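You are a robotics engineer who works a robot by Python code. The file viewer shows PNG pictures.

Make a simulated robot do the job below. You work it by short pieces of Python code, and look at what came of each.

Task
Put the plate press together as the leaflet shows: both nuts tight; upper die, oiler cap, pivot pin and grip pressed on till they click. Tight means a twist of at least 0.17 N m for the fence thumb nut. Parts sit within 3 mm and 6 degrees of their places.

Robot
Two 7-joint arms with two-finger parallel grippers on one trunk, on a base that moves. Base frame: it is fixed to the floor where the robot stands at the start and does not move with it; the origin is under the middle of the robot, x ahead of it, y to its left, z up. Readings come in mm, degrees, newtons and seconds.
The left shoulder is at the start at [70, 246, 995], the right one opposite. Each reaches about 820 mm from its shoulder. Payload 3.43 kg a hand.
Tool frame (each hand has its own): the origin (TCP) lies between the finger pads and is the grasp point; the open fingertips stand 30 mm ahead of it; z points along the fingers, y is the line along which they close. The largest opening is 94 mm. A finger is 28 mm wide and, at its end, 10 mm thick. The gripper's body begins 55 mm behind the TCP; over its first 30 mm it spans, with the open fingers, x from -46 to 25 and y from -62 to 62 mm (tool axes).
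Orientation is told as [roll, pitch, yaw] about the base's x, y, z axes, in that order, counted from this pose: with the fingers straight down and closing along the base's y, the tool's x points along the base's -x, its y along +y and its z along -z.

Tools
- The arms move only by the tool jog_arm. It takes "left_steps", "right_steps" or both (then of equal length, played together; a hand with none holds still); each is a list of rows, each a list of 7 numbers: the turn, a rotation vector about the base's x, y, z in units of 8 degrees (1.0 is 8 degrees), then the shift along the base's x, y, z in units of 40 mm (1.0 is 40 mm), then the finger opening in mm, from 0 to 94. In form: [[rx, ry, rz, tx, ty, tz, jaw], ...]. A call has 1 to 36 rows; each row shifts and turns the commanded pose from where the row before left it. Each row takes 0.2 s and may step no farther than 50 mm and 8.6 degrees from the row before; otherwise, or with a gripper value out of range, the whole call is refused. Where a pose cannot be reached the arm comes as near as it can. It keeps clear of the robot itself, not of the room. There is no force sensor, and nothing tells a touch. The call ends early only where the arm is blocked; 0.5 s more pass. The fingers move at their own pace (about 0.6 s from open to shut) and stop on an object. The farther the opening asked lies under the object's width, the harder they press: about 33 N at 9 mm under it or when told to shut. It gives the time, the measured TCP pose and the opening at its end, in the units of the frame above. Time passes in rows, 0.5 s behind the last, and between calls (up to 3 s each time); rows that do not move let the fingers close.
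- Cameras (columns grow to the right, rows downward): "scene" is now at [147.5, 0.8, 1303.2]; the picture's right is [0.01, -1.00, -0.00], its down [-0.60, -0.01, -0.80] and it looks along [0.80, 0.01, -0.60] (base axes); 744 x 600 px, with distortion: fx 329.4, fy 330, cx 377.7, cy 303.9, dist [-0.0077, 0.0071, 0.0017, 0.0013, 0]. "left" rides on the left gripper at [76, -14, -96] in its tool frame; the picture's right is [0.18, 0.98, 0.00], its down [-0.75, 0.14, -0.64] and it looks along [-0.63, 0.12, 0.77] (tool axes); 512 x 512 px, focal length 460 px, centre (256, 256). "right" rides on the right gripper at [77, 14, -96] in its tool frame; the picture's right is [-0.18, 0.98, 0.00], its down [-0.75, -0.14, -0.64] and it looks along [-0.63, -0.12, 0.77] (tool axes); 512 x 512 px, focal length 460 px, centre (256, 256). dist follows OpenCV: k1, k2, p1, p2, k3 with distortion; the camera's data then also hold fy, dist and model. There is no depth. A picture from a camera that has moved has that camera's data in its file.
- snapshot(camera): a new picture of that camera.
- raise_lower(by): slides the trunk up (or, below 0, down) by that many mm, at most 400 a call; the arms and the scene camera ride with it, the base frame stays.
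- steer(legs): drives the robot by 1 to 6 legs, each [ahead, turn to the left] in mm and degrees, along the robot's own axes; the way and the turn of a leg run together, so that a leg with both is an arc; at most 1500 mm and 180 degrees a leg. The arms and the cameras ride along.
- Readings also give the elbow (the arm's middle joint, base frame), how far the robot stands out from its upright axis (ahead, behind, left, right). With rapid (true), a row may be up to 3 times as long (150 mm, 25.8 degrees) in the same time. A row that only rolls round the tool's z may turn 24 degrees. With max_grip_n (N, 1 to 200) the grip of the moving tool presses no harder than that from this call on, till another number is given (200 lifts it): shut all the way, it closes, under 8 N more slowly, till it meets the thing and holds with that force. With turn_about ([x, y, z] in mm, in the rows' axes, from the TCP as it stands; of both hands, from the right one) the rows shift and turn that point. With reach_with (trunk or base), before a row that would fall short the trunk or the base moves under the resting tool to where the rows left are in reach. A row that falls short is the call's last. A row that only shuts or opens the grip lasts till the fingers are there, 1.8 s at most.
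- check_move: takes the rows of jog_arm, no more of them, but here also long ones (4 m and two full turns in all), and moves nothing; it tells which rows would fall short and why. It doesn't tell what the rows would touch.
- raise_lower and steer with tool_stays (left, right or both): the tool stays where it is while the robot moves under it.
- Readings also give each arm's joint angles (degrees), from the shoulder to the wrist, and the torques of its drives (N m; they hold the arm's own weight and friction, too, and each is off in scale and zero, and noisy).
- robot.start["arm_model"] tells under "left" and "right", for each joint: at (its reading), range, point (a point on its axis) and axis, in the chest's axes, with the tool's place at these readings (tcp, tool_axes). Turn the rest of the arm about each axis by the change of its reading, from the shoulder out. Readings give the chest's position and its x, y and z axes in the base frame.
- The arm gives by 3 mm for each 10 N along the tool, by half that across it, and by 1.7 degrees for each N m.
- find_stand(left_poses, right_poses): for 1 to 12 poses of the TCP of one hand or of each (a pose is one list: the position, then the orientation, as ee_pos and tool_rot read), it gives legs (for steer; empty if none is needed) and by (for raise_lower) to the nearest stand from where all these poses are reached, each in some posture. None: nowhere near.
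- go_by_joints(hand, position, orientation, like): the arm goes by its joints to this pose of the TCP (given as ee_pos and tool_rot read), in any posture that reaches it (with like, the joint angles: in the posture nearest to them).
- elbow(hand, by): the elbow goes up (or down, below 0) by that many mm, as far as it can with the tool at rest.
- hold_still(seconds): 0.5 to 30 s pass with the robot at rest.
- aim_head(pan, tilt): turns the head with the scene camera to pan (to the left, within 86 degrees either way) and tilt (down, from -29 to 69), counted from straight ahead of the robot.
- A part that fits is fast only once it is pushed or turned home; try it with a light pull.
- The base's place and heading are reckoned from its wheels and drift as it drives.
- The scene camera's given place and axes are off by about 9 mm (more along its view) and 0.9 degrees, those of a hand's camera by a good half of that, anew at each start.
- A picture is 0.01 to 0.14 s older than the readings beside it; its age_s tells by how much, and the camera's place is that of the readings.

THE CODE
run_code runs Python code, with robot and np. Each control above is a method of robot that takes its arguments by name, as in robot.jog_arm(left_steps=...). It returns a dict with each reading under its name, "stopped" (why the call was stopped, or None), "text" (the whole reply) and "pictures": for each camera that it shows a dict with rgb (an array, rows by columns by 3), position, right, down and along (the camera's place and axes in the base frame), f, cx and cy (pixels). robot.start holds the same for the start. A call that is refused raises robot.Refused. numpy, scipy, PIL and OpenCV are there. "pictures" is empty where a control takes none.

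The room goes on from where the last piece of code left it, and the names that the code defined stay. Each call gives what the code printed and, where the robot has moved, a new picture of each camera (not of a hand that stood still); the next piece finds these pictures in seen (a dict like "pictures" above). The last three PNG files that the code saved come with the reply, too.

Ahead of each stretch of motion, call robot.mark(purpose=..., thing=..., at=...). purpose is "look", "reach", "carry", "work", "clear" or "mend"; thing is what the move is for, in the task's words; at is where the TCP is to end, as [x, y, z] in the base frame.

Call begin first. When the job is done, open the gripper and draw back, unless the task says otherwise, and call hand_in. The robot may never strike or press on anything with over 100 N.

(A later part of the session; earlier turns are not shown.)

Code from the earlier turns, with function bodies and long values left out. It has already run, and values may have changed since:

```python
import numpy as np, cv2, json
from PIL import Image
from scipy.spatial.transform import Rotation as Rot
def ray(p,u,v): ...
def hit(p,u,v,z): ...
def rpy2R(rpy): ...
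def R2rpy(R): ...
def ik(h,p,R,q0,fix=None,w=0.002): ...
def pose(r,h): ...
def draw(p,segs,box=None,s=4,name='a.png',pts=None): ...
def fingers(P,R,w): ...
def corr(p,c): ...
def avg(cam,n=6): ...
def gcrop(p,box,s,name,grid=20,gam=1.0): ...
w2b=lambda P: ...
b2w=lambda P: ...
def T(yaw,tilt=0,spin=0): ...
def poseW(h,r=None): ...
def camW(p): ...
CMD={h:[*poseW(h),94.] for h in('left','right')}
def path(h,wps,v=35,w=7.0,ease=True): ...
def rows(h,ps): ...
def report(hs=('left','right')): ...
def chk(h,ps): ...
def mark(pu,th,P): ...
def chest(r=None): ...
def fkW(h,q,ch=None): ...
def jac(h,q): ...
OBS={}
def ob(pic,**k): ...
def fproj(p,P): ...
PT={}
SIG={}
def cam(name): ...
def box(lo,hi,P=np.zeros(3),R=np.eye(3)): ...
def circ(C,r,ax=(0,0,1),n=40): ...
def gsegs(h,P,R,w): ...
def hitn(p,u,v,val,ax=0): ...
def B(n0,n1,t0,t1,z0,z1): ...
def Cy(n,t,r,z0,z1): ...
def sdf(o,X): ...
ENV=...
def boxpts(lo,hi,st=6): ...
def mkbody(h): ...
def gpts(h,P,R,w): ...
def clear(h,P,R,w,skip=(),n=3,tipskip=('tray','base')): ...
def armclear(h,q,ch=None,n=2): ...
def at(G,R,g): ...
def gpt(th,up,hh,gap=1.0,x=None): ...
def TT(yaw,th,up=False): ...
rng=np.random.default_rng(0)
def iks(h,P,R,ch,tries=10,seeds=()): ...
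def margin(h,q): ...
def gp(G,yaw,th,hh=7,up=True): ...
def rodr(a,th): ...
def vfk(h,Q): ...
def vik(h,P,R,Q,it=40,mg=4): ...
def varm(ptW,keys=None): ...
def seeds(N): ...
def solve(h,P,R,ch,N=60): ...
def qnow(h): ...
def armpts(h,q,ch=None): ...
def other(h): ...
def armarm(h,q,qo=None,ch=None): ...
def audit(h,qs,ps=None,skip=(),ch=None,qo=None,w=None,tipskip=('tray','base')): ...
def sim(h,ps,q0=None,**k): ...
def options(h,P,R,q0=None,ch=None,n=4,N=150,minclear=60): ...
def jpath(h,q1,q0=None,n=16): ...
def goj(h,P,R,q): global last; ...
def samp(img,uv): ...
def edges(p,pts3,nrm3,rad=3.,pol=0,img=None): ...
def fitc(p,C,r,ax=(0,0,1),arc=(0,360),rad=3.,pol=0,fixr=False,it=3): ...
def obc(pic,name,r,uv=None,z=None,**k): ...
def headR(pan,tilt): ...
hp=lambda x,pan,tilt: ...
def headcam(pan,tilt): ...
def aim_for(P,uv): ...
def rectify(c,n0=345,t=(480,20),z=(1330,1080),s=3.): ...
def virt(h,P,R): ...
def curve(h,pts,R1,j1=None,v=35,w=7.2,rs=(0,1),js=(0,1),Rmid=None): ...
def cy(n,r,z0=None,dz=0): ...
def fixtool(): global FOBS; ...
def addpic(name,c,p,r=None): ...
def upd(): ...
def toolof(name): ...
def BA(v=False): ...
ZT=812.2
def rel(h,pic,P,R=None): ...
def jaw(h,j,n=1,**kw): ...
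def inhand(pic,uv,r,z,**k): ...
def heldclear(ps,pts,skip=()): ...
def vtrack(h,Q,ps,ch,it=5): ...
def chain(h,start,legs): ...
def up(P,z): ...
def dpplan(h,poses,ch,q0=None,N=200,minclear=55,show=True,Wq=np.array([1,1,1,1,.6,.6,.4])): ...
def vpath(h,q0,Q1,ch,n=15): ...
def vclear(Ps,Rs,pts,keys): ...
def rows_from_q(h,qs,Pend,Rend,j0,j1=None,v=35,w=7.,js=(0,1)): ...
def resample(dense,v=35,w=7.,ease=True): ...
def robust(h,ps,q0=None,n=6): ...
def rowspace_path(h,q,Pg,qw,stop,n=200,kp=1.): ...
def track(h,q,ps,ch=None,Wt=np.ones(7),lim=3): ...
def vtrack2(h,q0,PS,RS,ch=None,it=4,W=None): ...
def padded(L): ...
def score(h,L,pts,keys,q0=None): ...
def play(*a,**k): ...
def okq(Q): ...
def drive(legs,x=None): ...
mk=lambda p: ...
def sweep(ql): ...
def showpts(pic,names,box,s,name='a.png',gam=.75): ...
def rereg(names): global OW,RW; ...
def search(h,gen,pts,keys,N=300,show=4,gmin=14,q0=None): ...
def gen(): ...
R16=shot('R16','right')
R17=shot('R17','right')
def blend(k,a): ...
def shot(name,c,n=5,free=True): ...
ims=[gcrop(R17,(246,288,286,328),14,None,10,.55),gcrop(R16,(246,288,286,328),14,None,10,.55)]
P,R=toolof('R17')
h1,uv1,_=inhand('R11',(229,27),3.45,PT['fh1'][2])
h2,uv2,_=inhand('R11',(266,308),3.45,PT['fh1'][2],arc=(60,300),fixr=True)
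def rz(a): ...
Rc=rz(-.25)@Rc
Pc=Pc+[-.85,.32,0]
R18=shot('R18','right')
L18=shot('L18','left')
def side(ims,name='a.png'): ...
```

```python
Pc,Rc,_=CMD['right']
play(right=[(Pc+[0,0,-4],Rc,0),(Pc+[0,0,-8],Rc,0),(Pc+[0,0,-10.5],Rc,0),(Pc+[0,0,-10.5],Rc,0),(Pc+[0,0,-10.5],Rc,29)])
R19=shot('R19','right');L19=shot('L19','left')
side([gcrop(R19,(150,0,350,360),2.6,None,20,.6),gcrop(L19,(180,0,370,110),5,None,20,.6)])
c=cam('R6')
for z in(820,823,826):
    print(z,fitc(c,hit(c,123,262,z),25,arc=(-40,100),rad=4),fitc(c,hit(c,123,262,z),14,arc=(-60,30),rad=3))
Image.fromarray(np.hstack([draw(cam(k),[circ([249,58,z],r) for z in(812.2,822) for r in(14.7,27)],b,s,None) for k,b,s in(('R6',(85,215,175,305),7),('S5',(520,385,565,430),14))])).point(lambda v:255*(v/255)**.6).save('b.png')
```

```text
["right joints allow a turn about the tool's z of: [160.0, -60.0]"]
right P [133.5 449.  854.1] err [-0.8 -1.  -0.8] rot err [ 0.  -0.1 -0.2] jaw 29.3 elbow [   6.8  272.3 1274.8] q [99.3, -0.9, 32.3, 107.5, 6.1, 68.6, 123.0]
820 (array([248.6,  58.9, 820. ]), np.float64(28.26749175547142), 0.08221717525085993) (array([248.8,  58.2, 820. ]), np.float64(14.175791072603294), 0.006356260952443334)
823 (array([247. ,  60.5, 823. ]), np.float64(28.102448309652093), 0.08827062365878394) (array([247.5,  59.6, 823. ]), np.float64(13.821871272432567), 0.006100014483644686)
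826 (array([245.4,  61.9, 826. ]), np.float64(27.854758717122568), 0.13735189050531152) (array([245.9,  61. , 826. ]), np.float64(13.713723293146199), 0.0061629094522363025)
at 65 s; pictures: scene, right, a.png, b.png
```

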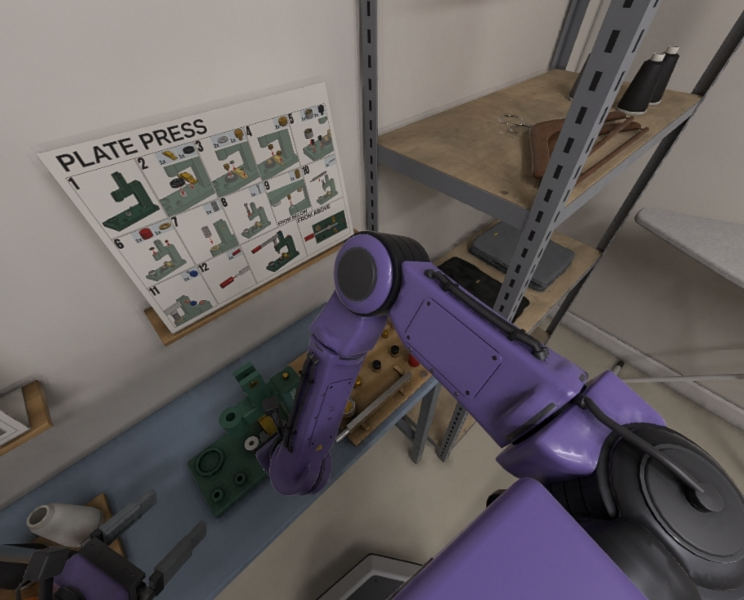

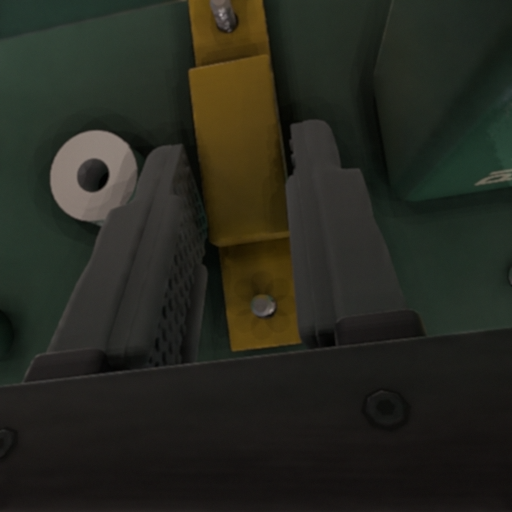

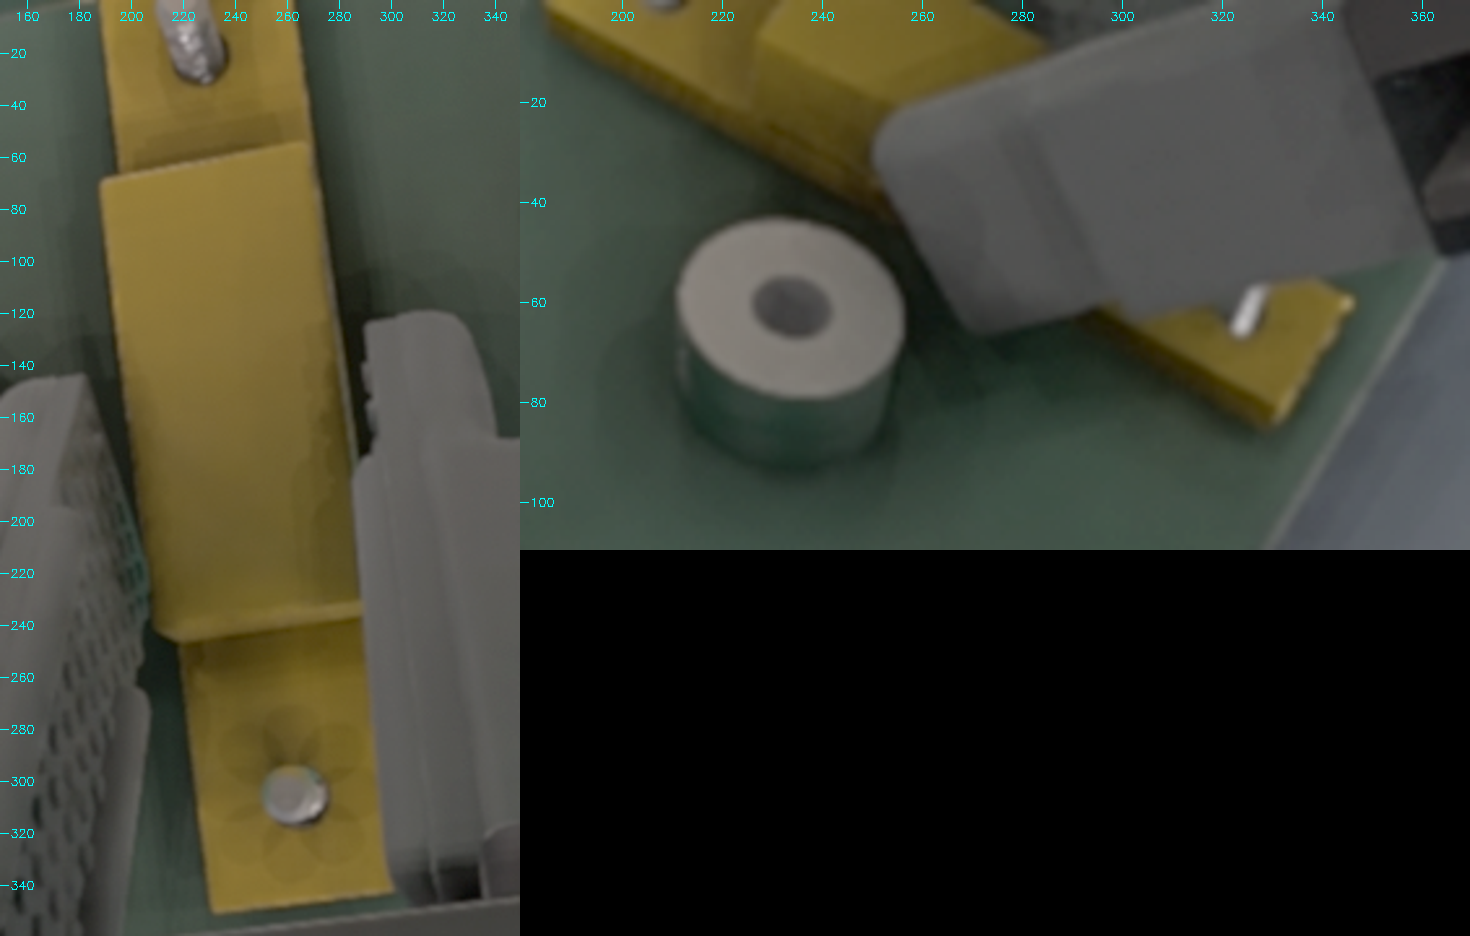

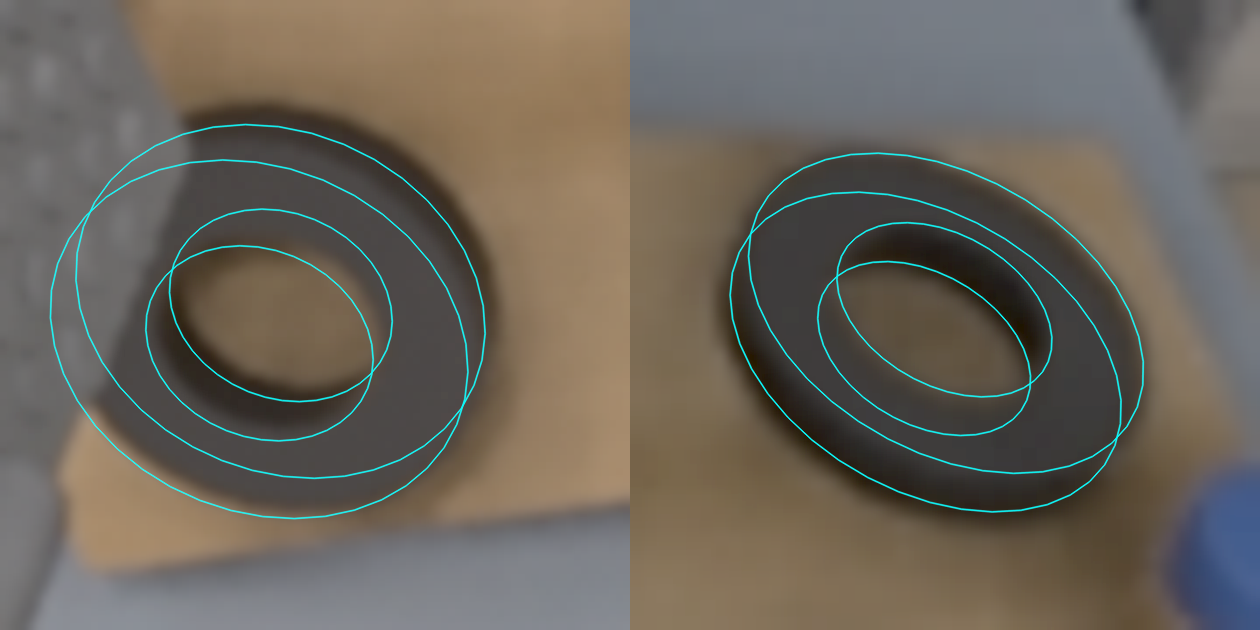

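```python
ZB=821.3
ENV.update(fenceP=B(104.5,221,437.6,461.6,ZB,ZB+4.4),fenceB=B(136.5,189,437.6,461.6,ZB,ZB+17),ring=Cy(247,60,28,ZT,824.5),anvil=cy('anvil',14.4,ZB),
 ldie=cy('ldie',12),peg1=cy('peg1',12),peg2=cy('peg2',12),nutA=cy('nutA',13),nutB=cy('nutB',13),cap=cy('cap',9),seat=cy('seat',17),spring=cy('spring',12,dz=3),ram=cy('ramtip',7),ramfoot=Cy(255.2,176.2,20,ZT,823),udie=Cy(181.5,89,7.5,ZT,833),pin=Cy(191,45,12.5,ZT,857),grip=cy('grip',16,dz=2),wpeg=cy('wpeg',6),lever=B(39,55,133,366,ZT,843),tang=B(39,52,366,370,828,842))
for th in(48,52,56):
    print('theta',th)
    for yaw in(-20,-30,-40,-50,-60):
        R=TT(yaw,th,True);P=at((162.8,495.6,ZB+7),R,gpt(th,True,7,2));P2=P+[0,0,18]
        print('  place',yaw,clear('right',P,R,61,('anvil',)),clear('right',P2,R,56,('anvil',),2))
    for yaw in(-50,-35,-20,0,20,35,50):
        R=TT(yaw,th,True);P=at((247,60,ZT+7),R,gpt(th,True,7,2));print('  pick',yaw,clear('right',P,R,66,('ring','bench')))
```

```text
theta 48
  place -20 [(-7.8, 'fenceB*'), (-2.0, 'fenceP*'), (6.6, 'boss')] [(3.0, 'fenceB*'), (15.6, 'fenceP*')]
  place -30 [(-6.1, 'fenceB*'), (-2.0, 'fenceP*'), (6.7, 'boss')] [(3.0, 'fenceB*'), (15.6, 'fenceP*')]
  place -40 [(-3.7, 'fenceB*'), (0.6, 'fenceP*'), (6.7, 'boss')] [(4.5, 'fenceB*'), (16.0, 'fenceP*')]
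  place -50 [(-0.6, 'fenceB*'), (4.4, 'fenceP*'), (6.7, 'boss')] [(9.0, 'fenceB*'), (17.7, 'fenceP*')]
  place -60 [(3.0, 'fenceB*'), (6.7, 'boss'), (8.7, 'fenceP*')] [(14.1, 'fenceB*'), (19.3, 'boss')]
  pick -50 [(-9.8, 'pin*'), (19.2, 'udie'), (21.3, 'nutB')]
  pick -35 [(-8.9, 'pin*'), (15.8, 'udie'), (17.6, 'nutB*')]
  pick -20 [(-4.9, 'pin*'), (10.4, 'nutB*'), (13.8, 'spring')]
  pick 0 [(5.5, 'pin'), (8.7, 'nutB*'), (18.5, 'udie')]
  pick 20 [(4.3, 'pin'), (14.5, 'nutB*'), (15.6, 'udie*')]
  pick 35 [(3.0, 'pin*'), (9.7, 'udie*'), (13.5, 'nutB*')]
  pick 50 [(-4.9, 'pin*'), (11.4, 'udie*'), (17.9, 'nutB*')]
theta 52
  place -20 [(-7.6, 'fenceB*'), (-2.0, 'fenceP*'), (10.6, 'studF*')] [(3.0, 'fenceB*'), (15.6, 'fenceP*')]
  place -30 [(-5.5, 'fenceB*'), (-2.0, 'fenceP*'), (11.2, 'cupring*')] [(3.0, 'fenceB*'), (15.6, 'fenceP*')]
  place -40 [(-3.3, 'fenceB*'), (0.8, 'fenceP*'), (10.7, 'cupring*')] [(4.5, 'fenceB*'), (16.0, 'fenceP*')]
  place -50 [(-0.1, 'fenceB*'), (4.9, 'fenceP*'), (12.8, 'cupring*')] [(9.3, 'fenceB*'), (17.7, 'fenceP*')]
  place -60 [(4.2, 'fenceB*'), (9.3, 'fenceP*'), (13.7, 'boss')] [(14.7, 'fenceB*'), (21.0, 'fenceP*')]
  pick -50 [(-9.7, 'pin*'), (16.8, 'nutB'), (17.0, 'udie')]
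  pick -35 [(-11.0, 'pin*'), (12.2, 'udie'), (14.8, 'nutB*')]
  pick -20 [(-7.9, 'pin*'), (6.2, 'spring'), (8.7, 'nutB*')]
  pick 0 [(4.7, 'pin'), (8.6, 'nutB*'), (12.8, 'spring')]
  pick 20 [(3.6, 'pin'), (9.2, 'spring'), (12.4, 'udie*')]
  pick 35 [(0.7, 'pin*'), (7.7, 'udie*'), (9.7, 'spring')]
  pick 50 [(-7.9, 'pin*'), (11.4, 'udie*'), (19.7, 'nutB*')]
theta 56
  place -20 [(-7.5, 'fenceB*'), (-2.0, 'fenceP*'), (9.7, 'studF*')] [(3.0, 'fenceB*'), (15.6, 'fenceP*')]
  place -30 [(-5.1, 'fenceB*'), (-2.0, 'fenceP*'), (10.7, 'cupring*')] [(3.0, 'fenceB*'), (15.6, 'fenceP*')]
  place -40 [(-2.9, 'fenceB*'), (0.9, 'fenceP*'), (9.9, 'cupring*')] [(4.5, 'fenceB*'), (16.0, 'fenceP*')]
  place -50 [(0.5, 'fenceB*'), (5.1, 'fenceP*'), (10.9, 'sock2')] [(9.6, 'fenceB*'), (17.7, 'fenceP*')]
  place -60 [(5.5, 'fenceB*'), (9.8, 'fenceP*'), (11.5, 'sock2')] [(15.3, 'fenceB*'), (21.0, 'fenceP*')]
  pick -50 [(-9.9, 'pin*'), (13.4, 'nutB'), (13.9, 'peg2')]
  pick -35 [(-12.2, 'pin*'), (10.2, 'udie'), (12.1, 'nutB*')]
  pick -20 [(-11.1, 'pin*'), (0.2, 'spring'), (6.8, 'nutB*')]
  pick 0 [(4.3, 'pin'), (4.4, 'spring'), (8.6, 'nutB*')]
  pick 20 [(2.0, 'spring'), (3.2, 'pin'), (9.3, 'udie*')]
  pick 35 [(0.7, 'pin*'), (5.7, 'udie*'), (7.3, 'spring')]
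  pick 50 [(-11.1, 'pin*'), (11.3, 'udie*'), (21.5, 'nutB*')]
at 65 s; pictures: none, as the robot has not moved
```

```python
TH=48;gr=gpt(TH,True,7,2);Rr=TT(10,TH,True);Pr=at((247,60,ZT+7),Rr,gr)
P0=CMD['right'][0];Prp=Pr+[0,0,62]
def gen():
    return curve('right',[P0+[-14,0,16],(rng.uniform(60,90),rng.uniform(410,445),rng.uniform(885,905)),(rng.uniform(70,130),rng.uniform(230,330),rng.uniform(920,960)),(rng.uniform(160,220),rng.uniform(65,110),rng.uniform(925,960)),Prp],Rr,68,rs=(.3,1),js=(.3,.9))
GO=np.vstack([boxpts((-14,-48,-55),(14,48,30),24),boxpts((-46,-50,-100),(25,50,-55),25),[[82,17,-100],[75,17,-115]]])
LL=search('right',gen,GO,['lever','cup','ram','grip','pin','tang'],N=80,gmin=25,show=2)
psr=LL[0];sim('right',psr);chk('right',psr)
psl=curve('left',[(40,840,975)],TT(-68,72,True),v=20);sim('left',psl);chk('left',psl)
print(fproj(virt('left',*psl[-1][:2]),np.array([PT['anvil'],PT['studF'],PT['studR']])))
```

```text
23 26 {'err': 0, 'mg': 17, 'step': 12, 'arm': 10, 'grip': 29, 'n': 16, 'q': [94, 61, 45, 81, -31, -4, 131]} min|q6| 1
4 26 {'err': 0, 'mg': 13, 'step': 12, 'arm': 10, 'grip': 33, 'n': 16, 'q': [94, 62, 46, 81, -35, -4, 135]} min|q6| 1
 arm [(10, 'post', 15), (13, 'topshelf', 15), (107, 'clevis', 0)] grip [(-3.8, 'col*', 4), (13.2, 'studF*', 0), (15.6, 'fenceB*', 0), (19.8, 'fenceP*', 0)] arms 87 jmargin 17 end q [94, 61, 45, 81, -31, -4, 131]
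every row is in reach
 arm [(109, 'pole', 0), (126, 'tpins', 0), (168, 'ttray', 2)] grip [(55.6, 'pole*', 6), (77.4, 'tpins', 1), (81.0, 'tpins*', 5), (92.3, 'spools*', 3)] arms 110 jmargin 4 end q [166, 64, -53, 120, 60, -66, 30]
every row is in reach
[[268.    4.3]
 [329.    1.3]
 [246.7 -35.5]]
at 65 s; pictures: scene
```

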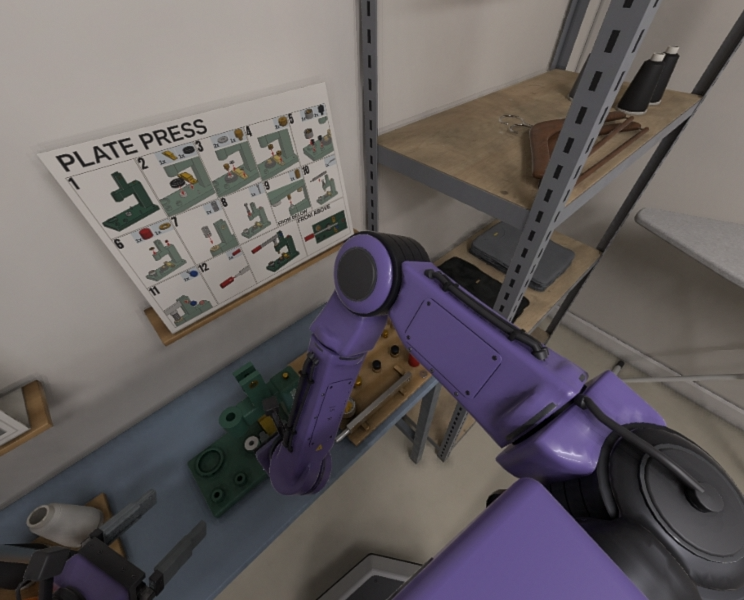

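```python
Rr=TT(15,TH,True);Pr=at((247,60,ZT+7),Rr,gr);Prp=Pr+[0,0,62]
def gen():
    return curve('right',[P0+[-14,0,16],(rng.uniform(60,80),rng.uniform(410,445),rng.uniform(885,905)),(rng.uniform(60,110),rng.uniform(250,330),rng.uniform(920,960)),(rng.uniform(160,220),rng.uniform(65,110),rng.uniform(925,960)),Prp],Rr,68,rs=(.3,1),js=(.4,.9))
LL=search('right',gen,GO,['lever','cup','ram','grip','pin','tang','col'],N=100,gmin=22,show=2)
psr=LL[0];a=sim('right',psr);chk('right',psr)
psl=curve('left',[(35,835,975)],TT(-68,86,True),v=22);sim('left',psl);chk('left',psl)
print(fproj(virt('left',*psl[-1][:2]),np.array([PT['anvil'],PT['studF'],PT['studR']])))
```

```text
56 77 {'err': 0, 'mg': 12, 'step': 19, 'arm': 3, 'grip': 1, 'n': 16, 'q': [84, 64, 61, 78, -37, -13, 131]} min|q6| 5
26 77 {'err': 0, 'mg': 9, 'step': 19, 'arm': 2, 'grip': 3, 'n': 16, 'q': [83, 65, 62, 78, -38, -13, 132]} min|q6| 3
 arm [(2, 'post', 15), (6, 'topshelf', 14), (107, 'clevis', 0)] grip [(14.5, 'studF*', 0), (16.6, 'fenceB*', 0), (16.7, 'col*', 0), (20.8, 'fenceP*', 0)] arms 85 jmargin 12 end q [84, 64, 61, 78, -36, -13, 131]
every row is in reach
 arm [(92, 'tpins', 9), (111, 'pole', 0), (128, 'ttray', 9)] grip [(59.8, 'pole*', 5), (72.8, 'tpins', 6), (94.7, 'spools*', 2), (99.0, 'base*', 0)] arms 111 jmargin 14 end q [99, 117, 35, 114, 16, -67, 63]
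every row is in reach
[[243.8 106.1]
 [298.9 104.2]
 [224.   76.2]]
at 65 s; pictures: scene
```

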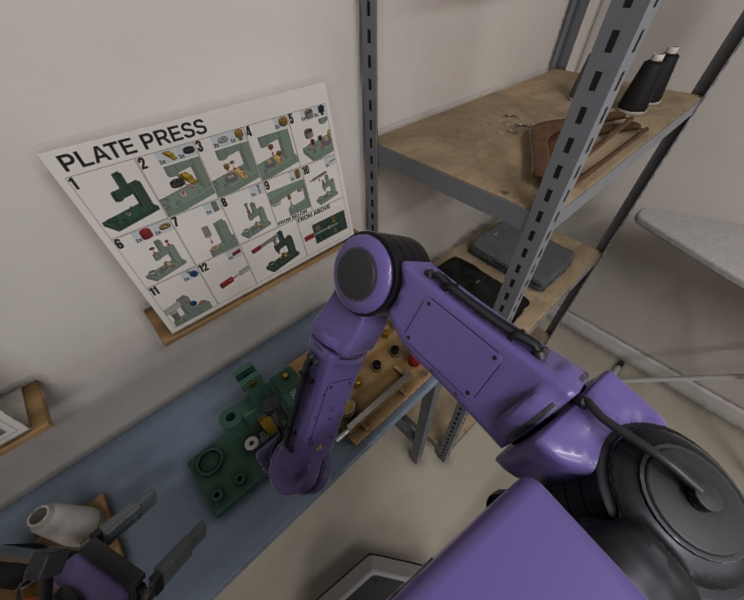

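```python
S20=shot('S20','scene')
c=cam('S20');c8=cam('S8')
segs=lambda:box((-110,-95,0),(-70,-52,1750))+box((-105,-900,1178),(400,-55,1225))
def dense(S): return [np.concatenate([np.linspace(a,b,20) for a,b in zip(s,s[1:])]) for s in S]
def vis(c,S): return [s[(s-c['position'])@c['along']>150] for s in S if ((s-c['position'])@c['along']>150).sum()>1]
a=draw(c,vis(c,dense(segs())),(380,0,680,480),2.4,None);b=draw(c8,vis(c8,dense(segs())),(420,0,744,500),2.3,None);side([a,b])
```

```text
at 65 s; pictures: a.png
```

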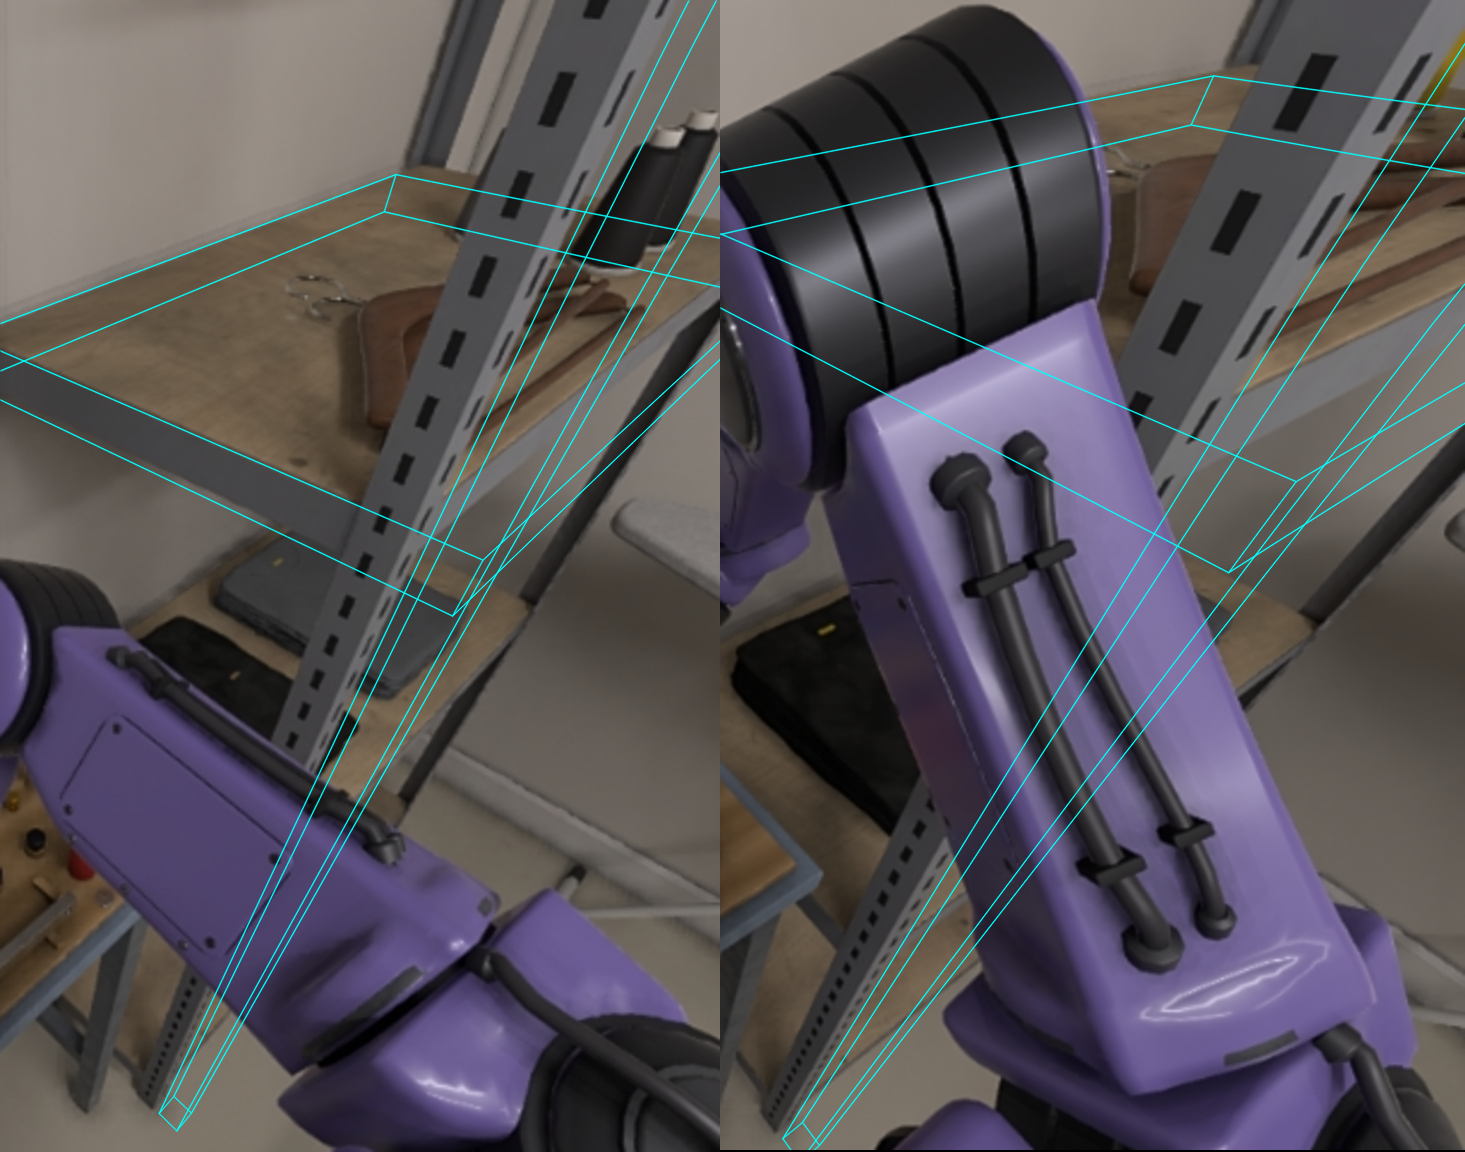

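```python
def vline(*obs):
    A=[];b=[]
    for c,u,v in obs:
        o,d=ray(c,u,v);nv=np.array([-d[1],d[0]]);nv/=np.linalg.norm(nv);A.append(nv);b.append(nv@o[:2])
    return np.linalg.lstsq(np.array(A),np.array(b),rcond=None)[0]
print('front-left edge',vline((c,638,42),(c,559,200),(c8,717.8,6.5),(c8,620,191)),'back-left edge',vline((c,612,0),(c,532,204),(c8,671,0),(c8,596,161)))
print('floor',hit(c,443,460,0),hit(c8,441,490,0),'shelf side',hitn(c,380,146,-60,1),hitn(c,530,212,-60,1))
```

```text
front-left edge [-78.8  19.3] back-left edge [ -8.7 -81.1]
floor [-52.5 -54.2   0. ] [-46.3 -43.8   0. ] shelf side [ 356.6  -60.  1221.7] [ -17.   -60.  1220.1]
at 65 s; pictures: none, as the robot has not moved
```

```python
ENV['post']=B(-58,-12,-92,-50,0,2000);ENV['topshelf']=B(-58,400,-900,-52,1178,1290)
sim('right',psr)
mark('reach','rubber ring',Pr)
play(left=psl,right=psr)
R21=shot('R21','right')
showpts('R21',['nutB','ring','udie','spring','peg2'],(0,0,512,370),2.6)
```

```text
arm [(8, 'post', 15), (11, 'topshelf', 14), (107, 'clevis', 0)] grip [(14.5, 'studF*', 0), (16.6, 'fenceB*', 0), (16.7, 'col*', 0), (20.8, 'fenceP*', 0)] arms 85 jmargin 12 end q [84, 64, 61, 78, -36, -13, 131]
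["left joints allow a turn about the tool's z of: [270.0, -120.0]", "right joints allow a turn about the tool's z of: [120.0, -330.0]"]
left P [ 37.2 833.8 975.6] err [ 2.2 -1.2  0.6] rot err [0.2 0.1 0.1] jaw 93.8 elbow [-277.7 1066.2 1216.6] q [98.7, 116.0, 35.2, 114.0, 16.0, -66.7, 62.3]
right P [235.6  53.4 907.5] err [ 1.1 -3.3  0.8] rot err [ 0.1  0.2 -0.1] jaw 68.4 elbow [-179.4   30.  1220.5] q [83.0, 64.2, 61.6, 77.5, -35.4, -13.4, 130.3]
at 69 s; pictures: scene, right, left, a.png
```

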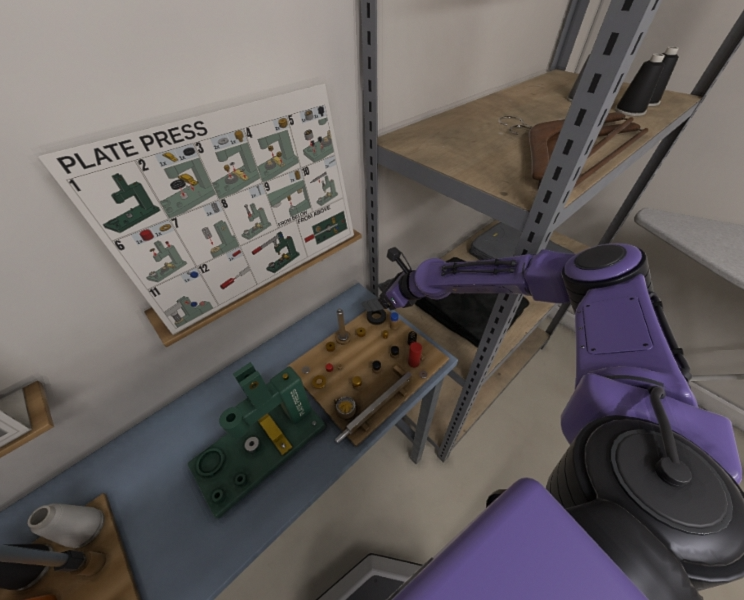

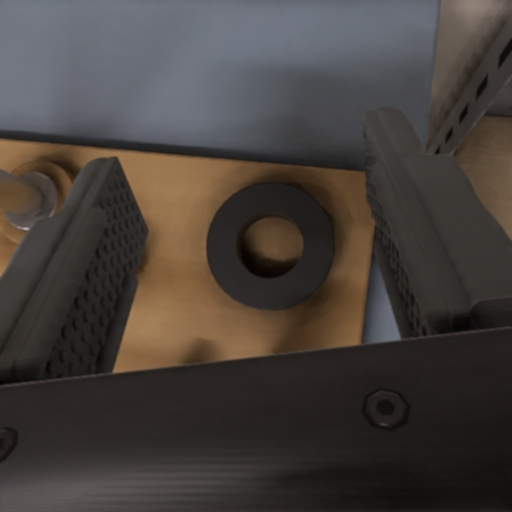

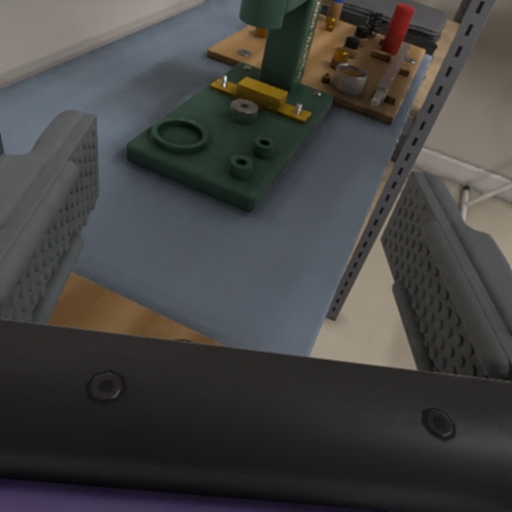

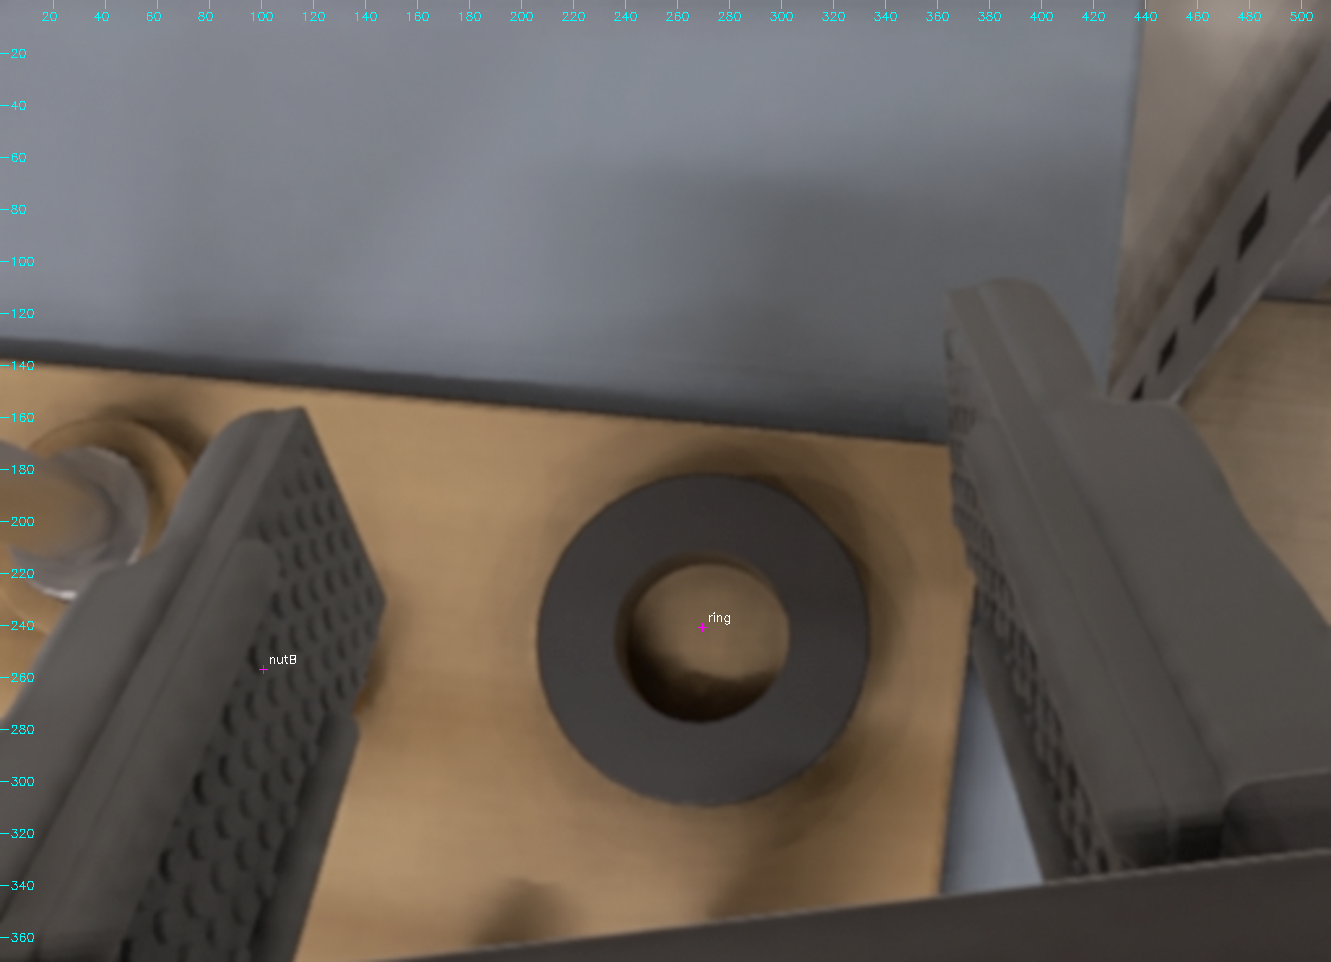

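```python
L21=shot('L21','left');S21=shot('S21','scene')
PT['ring']=np.array([247,60,824.]);obc('R21','ring',28,(270,245.5),rad=4);obc('R6','ring',28,(123,262),arc=(-40,100),rad=4)
c=cam('R21');print(fitc(c,hit(c,270,245.5,824),14.5,rad=3))
for k in('S5','S8','S15'): del OBS['ring'][k]
obc('S5','ring',28,(541.7,407.5),arc=(-60,60),rad=2,fixr=True);obc('S8','ring',28,(372.8,308.5),arc=(-30,80),rad=2,fixr=True)
obc('L21','anvil',14.3);obc('L21','sock1',5);obc('L21','sock2',5)
BA();print(PT['ring'],toolof('R21')[0],CMD['right'][0])
ims=[draw(cam(k),[circ([191,45,z],r) for z,r in((812.2,12.5),(850,11),(857,11))],b,s,None) for k,b,s in(('S5',(545,410,585,450),12),('S21',(378,305,408,335),16),('L21',(315,0,355,40),12))]
side(ims)
```

```text
R21 ring [269.  244.3] [246.4  58.1 824. ] r 27.86 res 0.05
R6 ring [122. 259.] [243.2  60.9 824. ] r 30.98 res 0.14
(array([246.5,  58.2, 824. ]), np.float64(14.409243517756062), 0.1096976827866435)
S5 ring [541.4 406.6] [247.5  60.1 824. ] r 28 res 0.13
S8 ring [372.6 307.9] [247.2  59.8 824. ] r 28 res 0.16
L21 anvil [244.3 105.5] [163.6 495.7 835.7] r 14.64 res 0.17
L21 sock1 [264.1 142.1] [120.  545.1 833.5] r 4.57 res 0.02
L21 sock2 [241.  161.5] [124.1 590.1 833.5] r 4.67 res 0.01
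scene [1.18, 0.02, 0.3, 4.01, -6.1, 14.45] [0.11, 0.11, 0.09, 1.38, 1.21, 0.97]
left [-0.13, 0.05, -0.22, 1.23, 1.45, 0.26] [0.13, 0.14, 0.13, 0.43, 0.58, 0.73]
right [0.05, -0.37, -0.18, 4.56, 3.07, 10.01] [0.09, 0.08, 0.08, 0.25, 0.49, 0.62]
finger [-0.2  0.7 -0.9] cost 48.1
outliers [('S5', 'ring', array([0.1, 1.3])), ('R5', 'peg1', array([-0.4,  1.4])), ('R6', 'ring', array([0.1, 1.3])), ('fR6', 'finger', array([-0. , -1.9]))]
[246.6  58.7 820.4] [235.5  53.5 907. ] [234.5  56.7 906.7]
at 69 s; pictures: a.png
```

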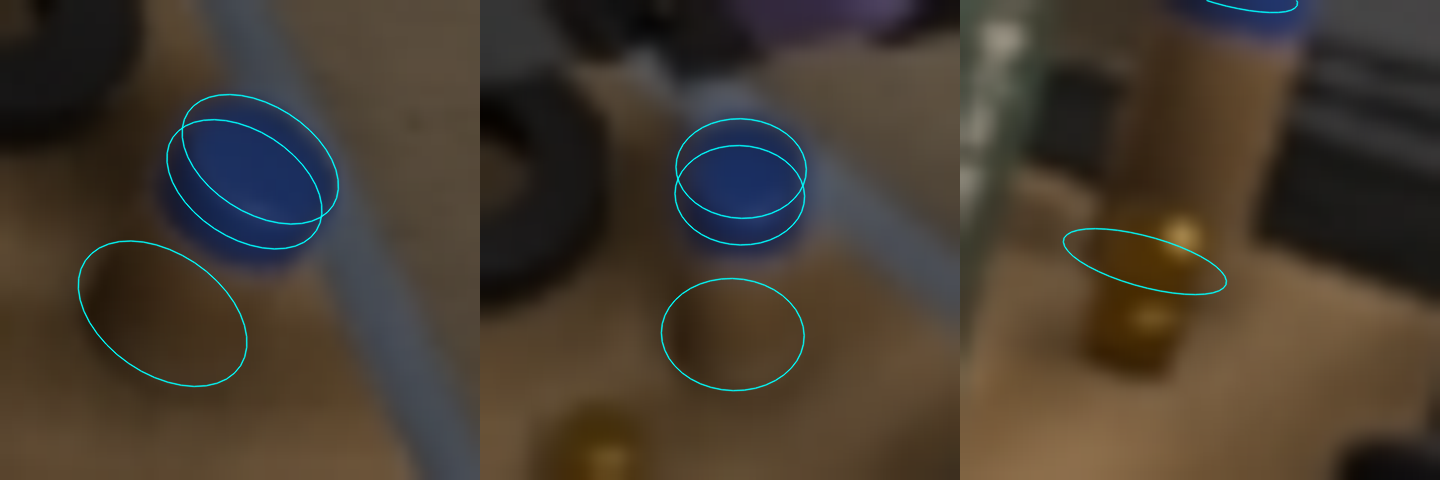

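```python
del OBS['ring']['R6'];ENV['pin']=Cy(189,45,12.6,ZT,857.5)
c=cam('R21');Cr=fitc(c,hit(c,269,244.3,822.3),28)[0];print(Cr)
gr=gpt(TH,True,6,1.5);Rr=TT(5,TH,True);Pr=at((Cr[0],Cr[1],ZT+6),Rr,gr);print(clear('right',Pr,Rr,66,('ring','bench'),4))
ps=curve('right',[Pr+[0,0,35],Pr+[0,0,11]],Rr,66,v=20,rs=(0,.7));sim('right',ps,skip=('ring','bench'));chk('right',ps)
play(right=ps)
R22=shot('R22','right');c=cam('R22')
print(fitc(c,Cr,28,arc=[(-60,60),(130,230)],rad=6),fitc(c,Cr,14.5,rad=6),toolof('R22')[0])
```

```text
[246.4  58.5 822.3]
[(3.1, 'pin'), (11.3, 'nutB*'), (19.8, 'spring'), (20.5, 'udie')]
 arm [(12, 'post', 0), (16, 'topshelf', 0), (54, 'grip', 3)] grip [(10.8, 'pin', 3), (14.5, 'nutB*', 3), (28.0, 'spring', 3), (29.1, 'udie', 3)] arms 368 jmargin 35 end q [81, 58, 53, 75, -39, 3, 137]
every row is in reach
["right joints allow a turn about the tool's z of: [190.0, -360.0]"]
right P [234.2  57.3 855.3] err [0.8 0.  0.1] rot err [ 0.2 -0.2 -0.1] jaw 66.3 elbow [-153.8   40.2 1208.7] q [80.9, 57.8, 53.8, 75.2, -37.2, 2.9, 135.1]
(array([246.1,  60. , 822.3]), np.float64(28.09489913747899), 0.12093260691781436) (array([246.1,  60.1, 822.3]), np.float64(14.585661648709966), 0.01701274294081635) [233.8  56.8 855. ]
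at 71 s; pictures: scene, right
```

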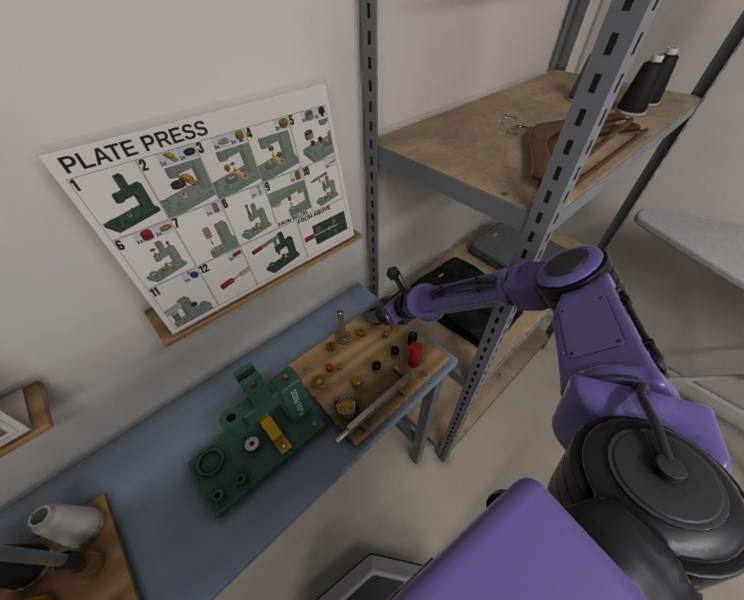

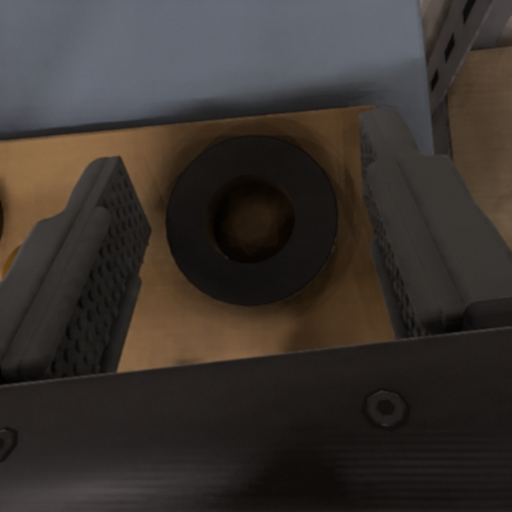

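```python
Cr=np.array([246.1,60.05,822.3]);Pr=at((Cr[0]+.5,Cr[1],ZT+6),Rr,gr);P,R=rel('right','R22',Pr,Rr)
play(right=path('right',[(P,R,66)],v=8)+[(P,R,0)])
R23=shot('R23','right',free=False);c=cam('R23');P23,R23r=toolof('R23')
a=fitc(c,Cr,14.55,rad=6);b=fitc(c,Cr,28.1,arc=[(-60,60),(130,230)],rad=6);print(a,b,P23,R23r.T@(a[0]-P23))
```

```text
["right joints allow a turn about the tool's z of: [190.0, -360.0]"]
right P [234.4  59.4 844.5] err [ 1.  -0.1  0.1] rot err [-0.  0. -0.] jaw 54.6 elbow [-150.1   46.7 1202.1] q [78.0, 56.9, 56.0, 73.5, -37.7, 3.0, 134.6]
(array([245.6,  59.7, 822.3]), np.float64(14.712343837293185), 0.1385845562265828) (array([245.7,  59.6, 822.3]), np.float64(28.2738064268818), 0.14160399830368295) [233.6  58.3 844.4] [-8.2 -0.3 23.8]
at 73 s; pictures: scene, right
```

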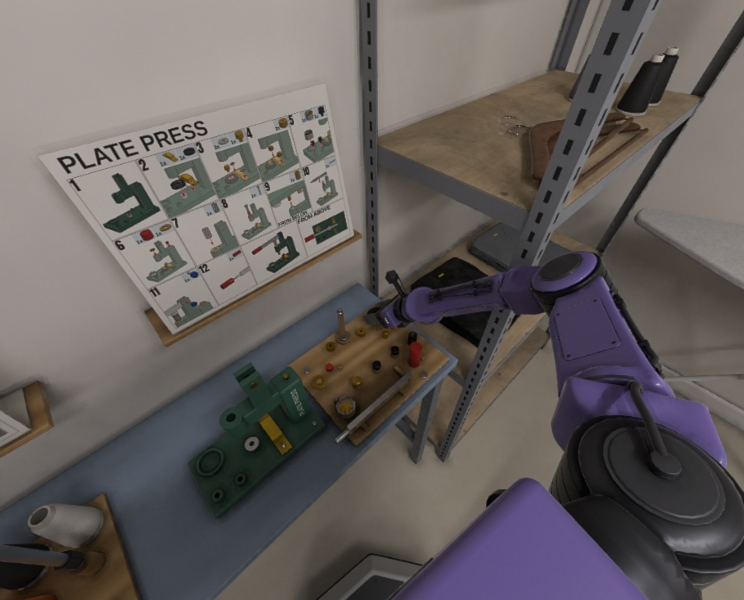

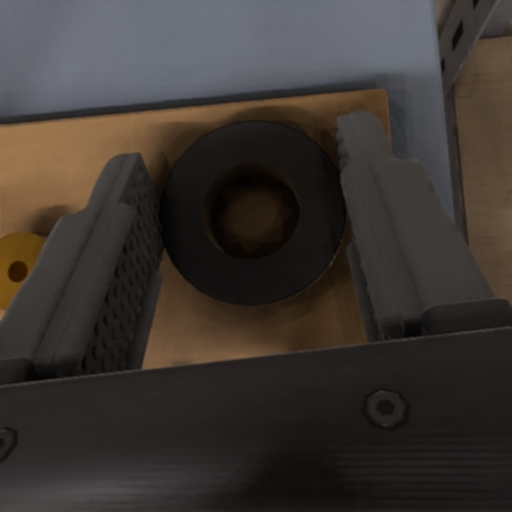

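```python
ENV.pop('ring');hr=R23r.T@((a[0]+b[0])/2-P23);Rg=R23r.copy()
def cylpts(r,h,n=16): return np.vstack([circ((0,0,z),r,n=n) for z in(0,-h)])
rpts=cylpts(28,10)@Rg+hr
Rpl=rz(-62-5)@Rg;Ph=at(PT['anvil']+[0,0,13.5],Rpl,hr);print(Ph,clear('right',Ph,Rpl,56,('anvil',)),clear('right',Ph-[0,0,16],Rpl,60,('anvil',)))
P0=CMD['right'][0]
def gen():
    return curve('right',[P0+[0,0,45],(rng.uniform(150,200),rng.uniform(90,140),rng.uniform(925,950)),(rng.uniform(50,90),rng.uniform(300,380),rng.uniform(900,950)),(rng.uniform(65,95),rng.uniform(490,530),rng.uniform(885,910)),Ph+[-18,12,5],Ph],Rpl,rs=(rng.uniform(.1,.3),rng.uniform(.7,.9)))
GO=np.vstack([boxpts((-14,-44,-55),(14,44,30),22),boxpts((-46,-50,-100),(25,50,-55),25),[[82,17,-100],[75,17,-115]]])
LL=search('right',gen,np.vstack([GO,rpts]),['lever','cup','ram','grip','tang','col','clevis','arm','studF'],N=120,gmin=15,show=3)
ps=LL[0];sim('right',ps,w=56);heldclear(ps,rpts);chk('right',ps)
```

```text
[157.  506.3 871.3] [(14.4, 'fenceB*'), (18.3, 'boss'), (21.0, 'fenceP*')] [(3.9, 'fenceB*'), (7.8, 'boss'), (10.2, 'fenceP*')]
69 45 {'err': 0, 'mg': 5, 'step': 14, 'arm': 19, 'grip': 23, 'n': 21, 'q': [78, -18, 55, 63, 24, 116, 106]} min|q6| 4
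37 45 {'err': 0, 'mg': 4, 'step': 13, 'arm': 19, 'grip': 16, 'n': 20, 'q': [79, -18, 53, 63, 27, 114, 107]} min|q6| 4
11 46 {'err': 0, 'mg': 5, 'step': 15, 'arm': 19, 'grip': 23, 'n': 20, 'q': [78, -18, 55, 63, 24, 116, 106]} min|q6| 4
 arm [(19, 'post', 0), (22, 'topshelf', 0), (57, 'clevis', 20)] grip [(13.7, 'anvil*', 19), (14.4, 'fenceB*', 20), (18.3, 'boss', 20), (21.0, 'fenceP*', 20)] arms 98 jmargin 5 end q [78, -18, 55, 63, 24, 116, 106]
 held [(6.1, 'fenceB', 20), (6.3, 'anvil', 19), (13.7, 'sock1', 18), (14.9, 'fenceP', 20)]
every row is in reach
at 73 s; pictures: scene
```

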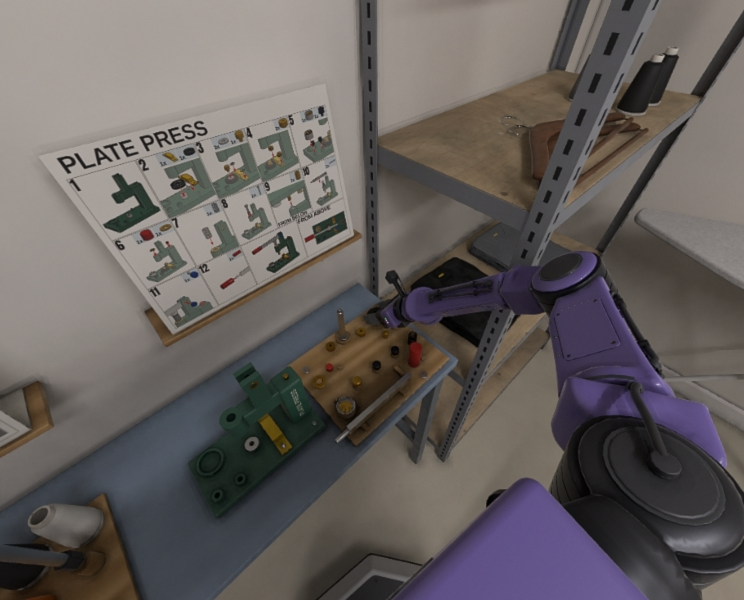

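```python
mark('carry','rubber ring',Ph-[0,0,16])
play(right=ps)
R24=shot('R24','right');L24=shot('L24','left')
side([showpts('R24',['anvil','studF','studR','sock1','cupring'],(80,0,450,370),2.4,None,.55),gcrop(L24,(190,50,330,170),5,None,20,.6)])
```

```text
["right joints allow a turn about the tool's z of: [110.0, -280.0]"]
right P [157.9 507.1 870.4] err [ 1.   0.9 -0.9] rot err [ 0.1 -0.1  0. ] jaw 54.6 elbow [ -13.7  369.7 1179.7] q [77.7, -17.9, 54.1, 62.3, 24.9, 115.3, 106.1]
at 77 s; pictures: scene, right, a.png
```

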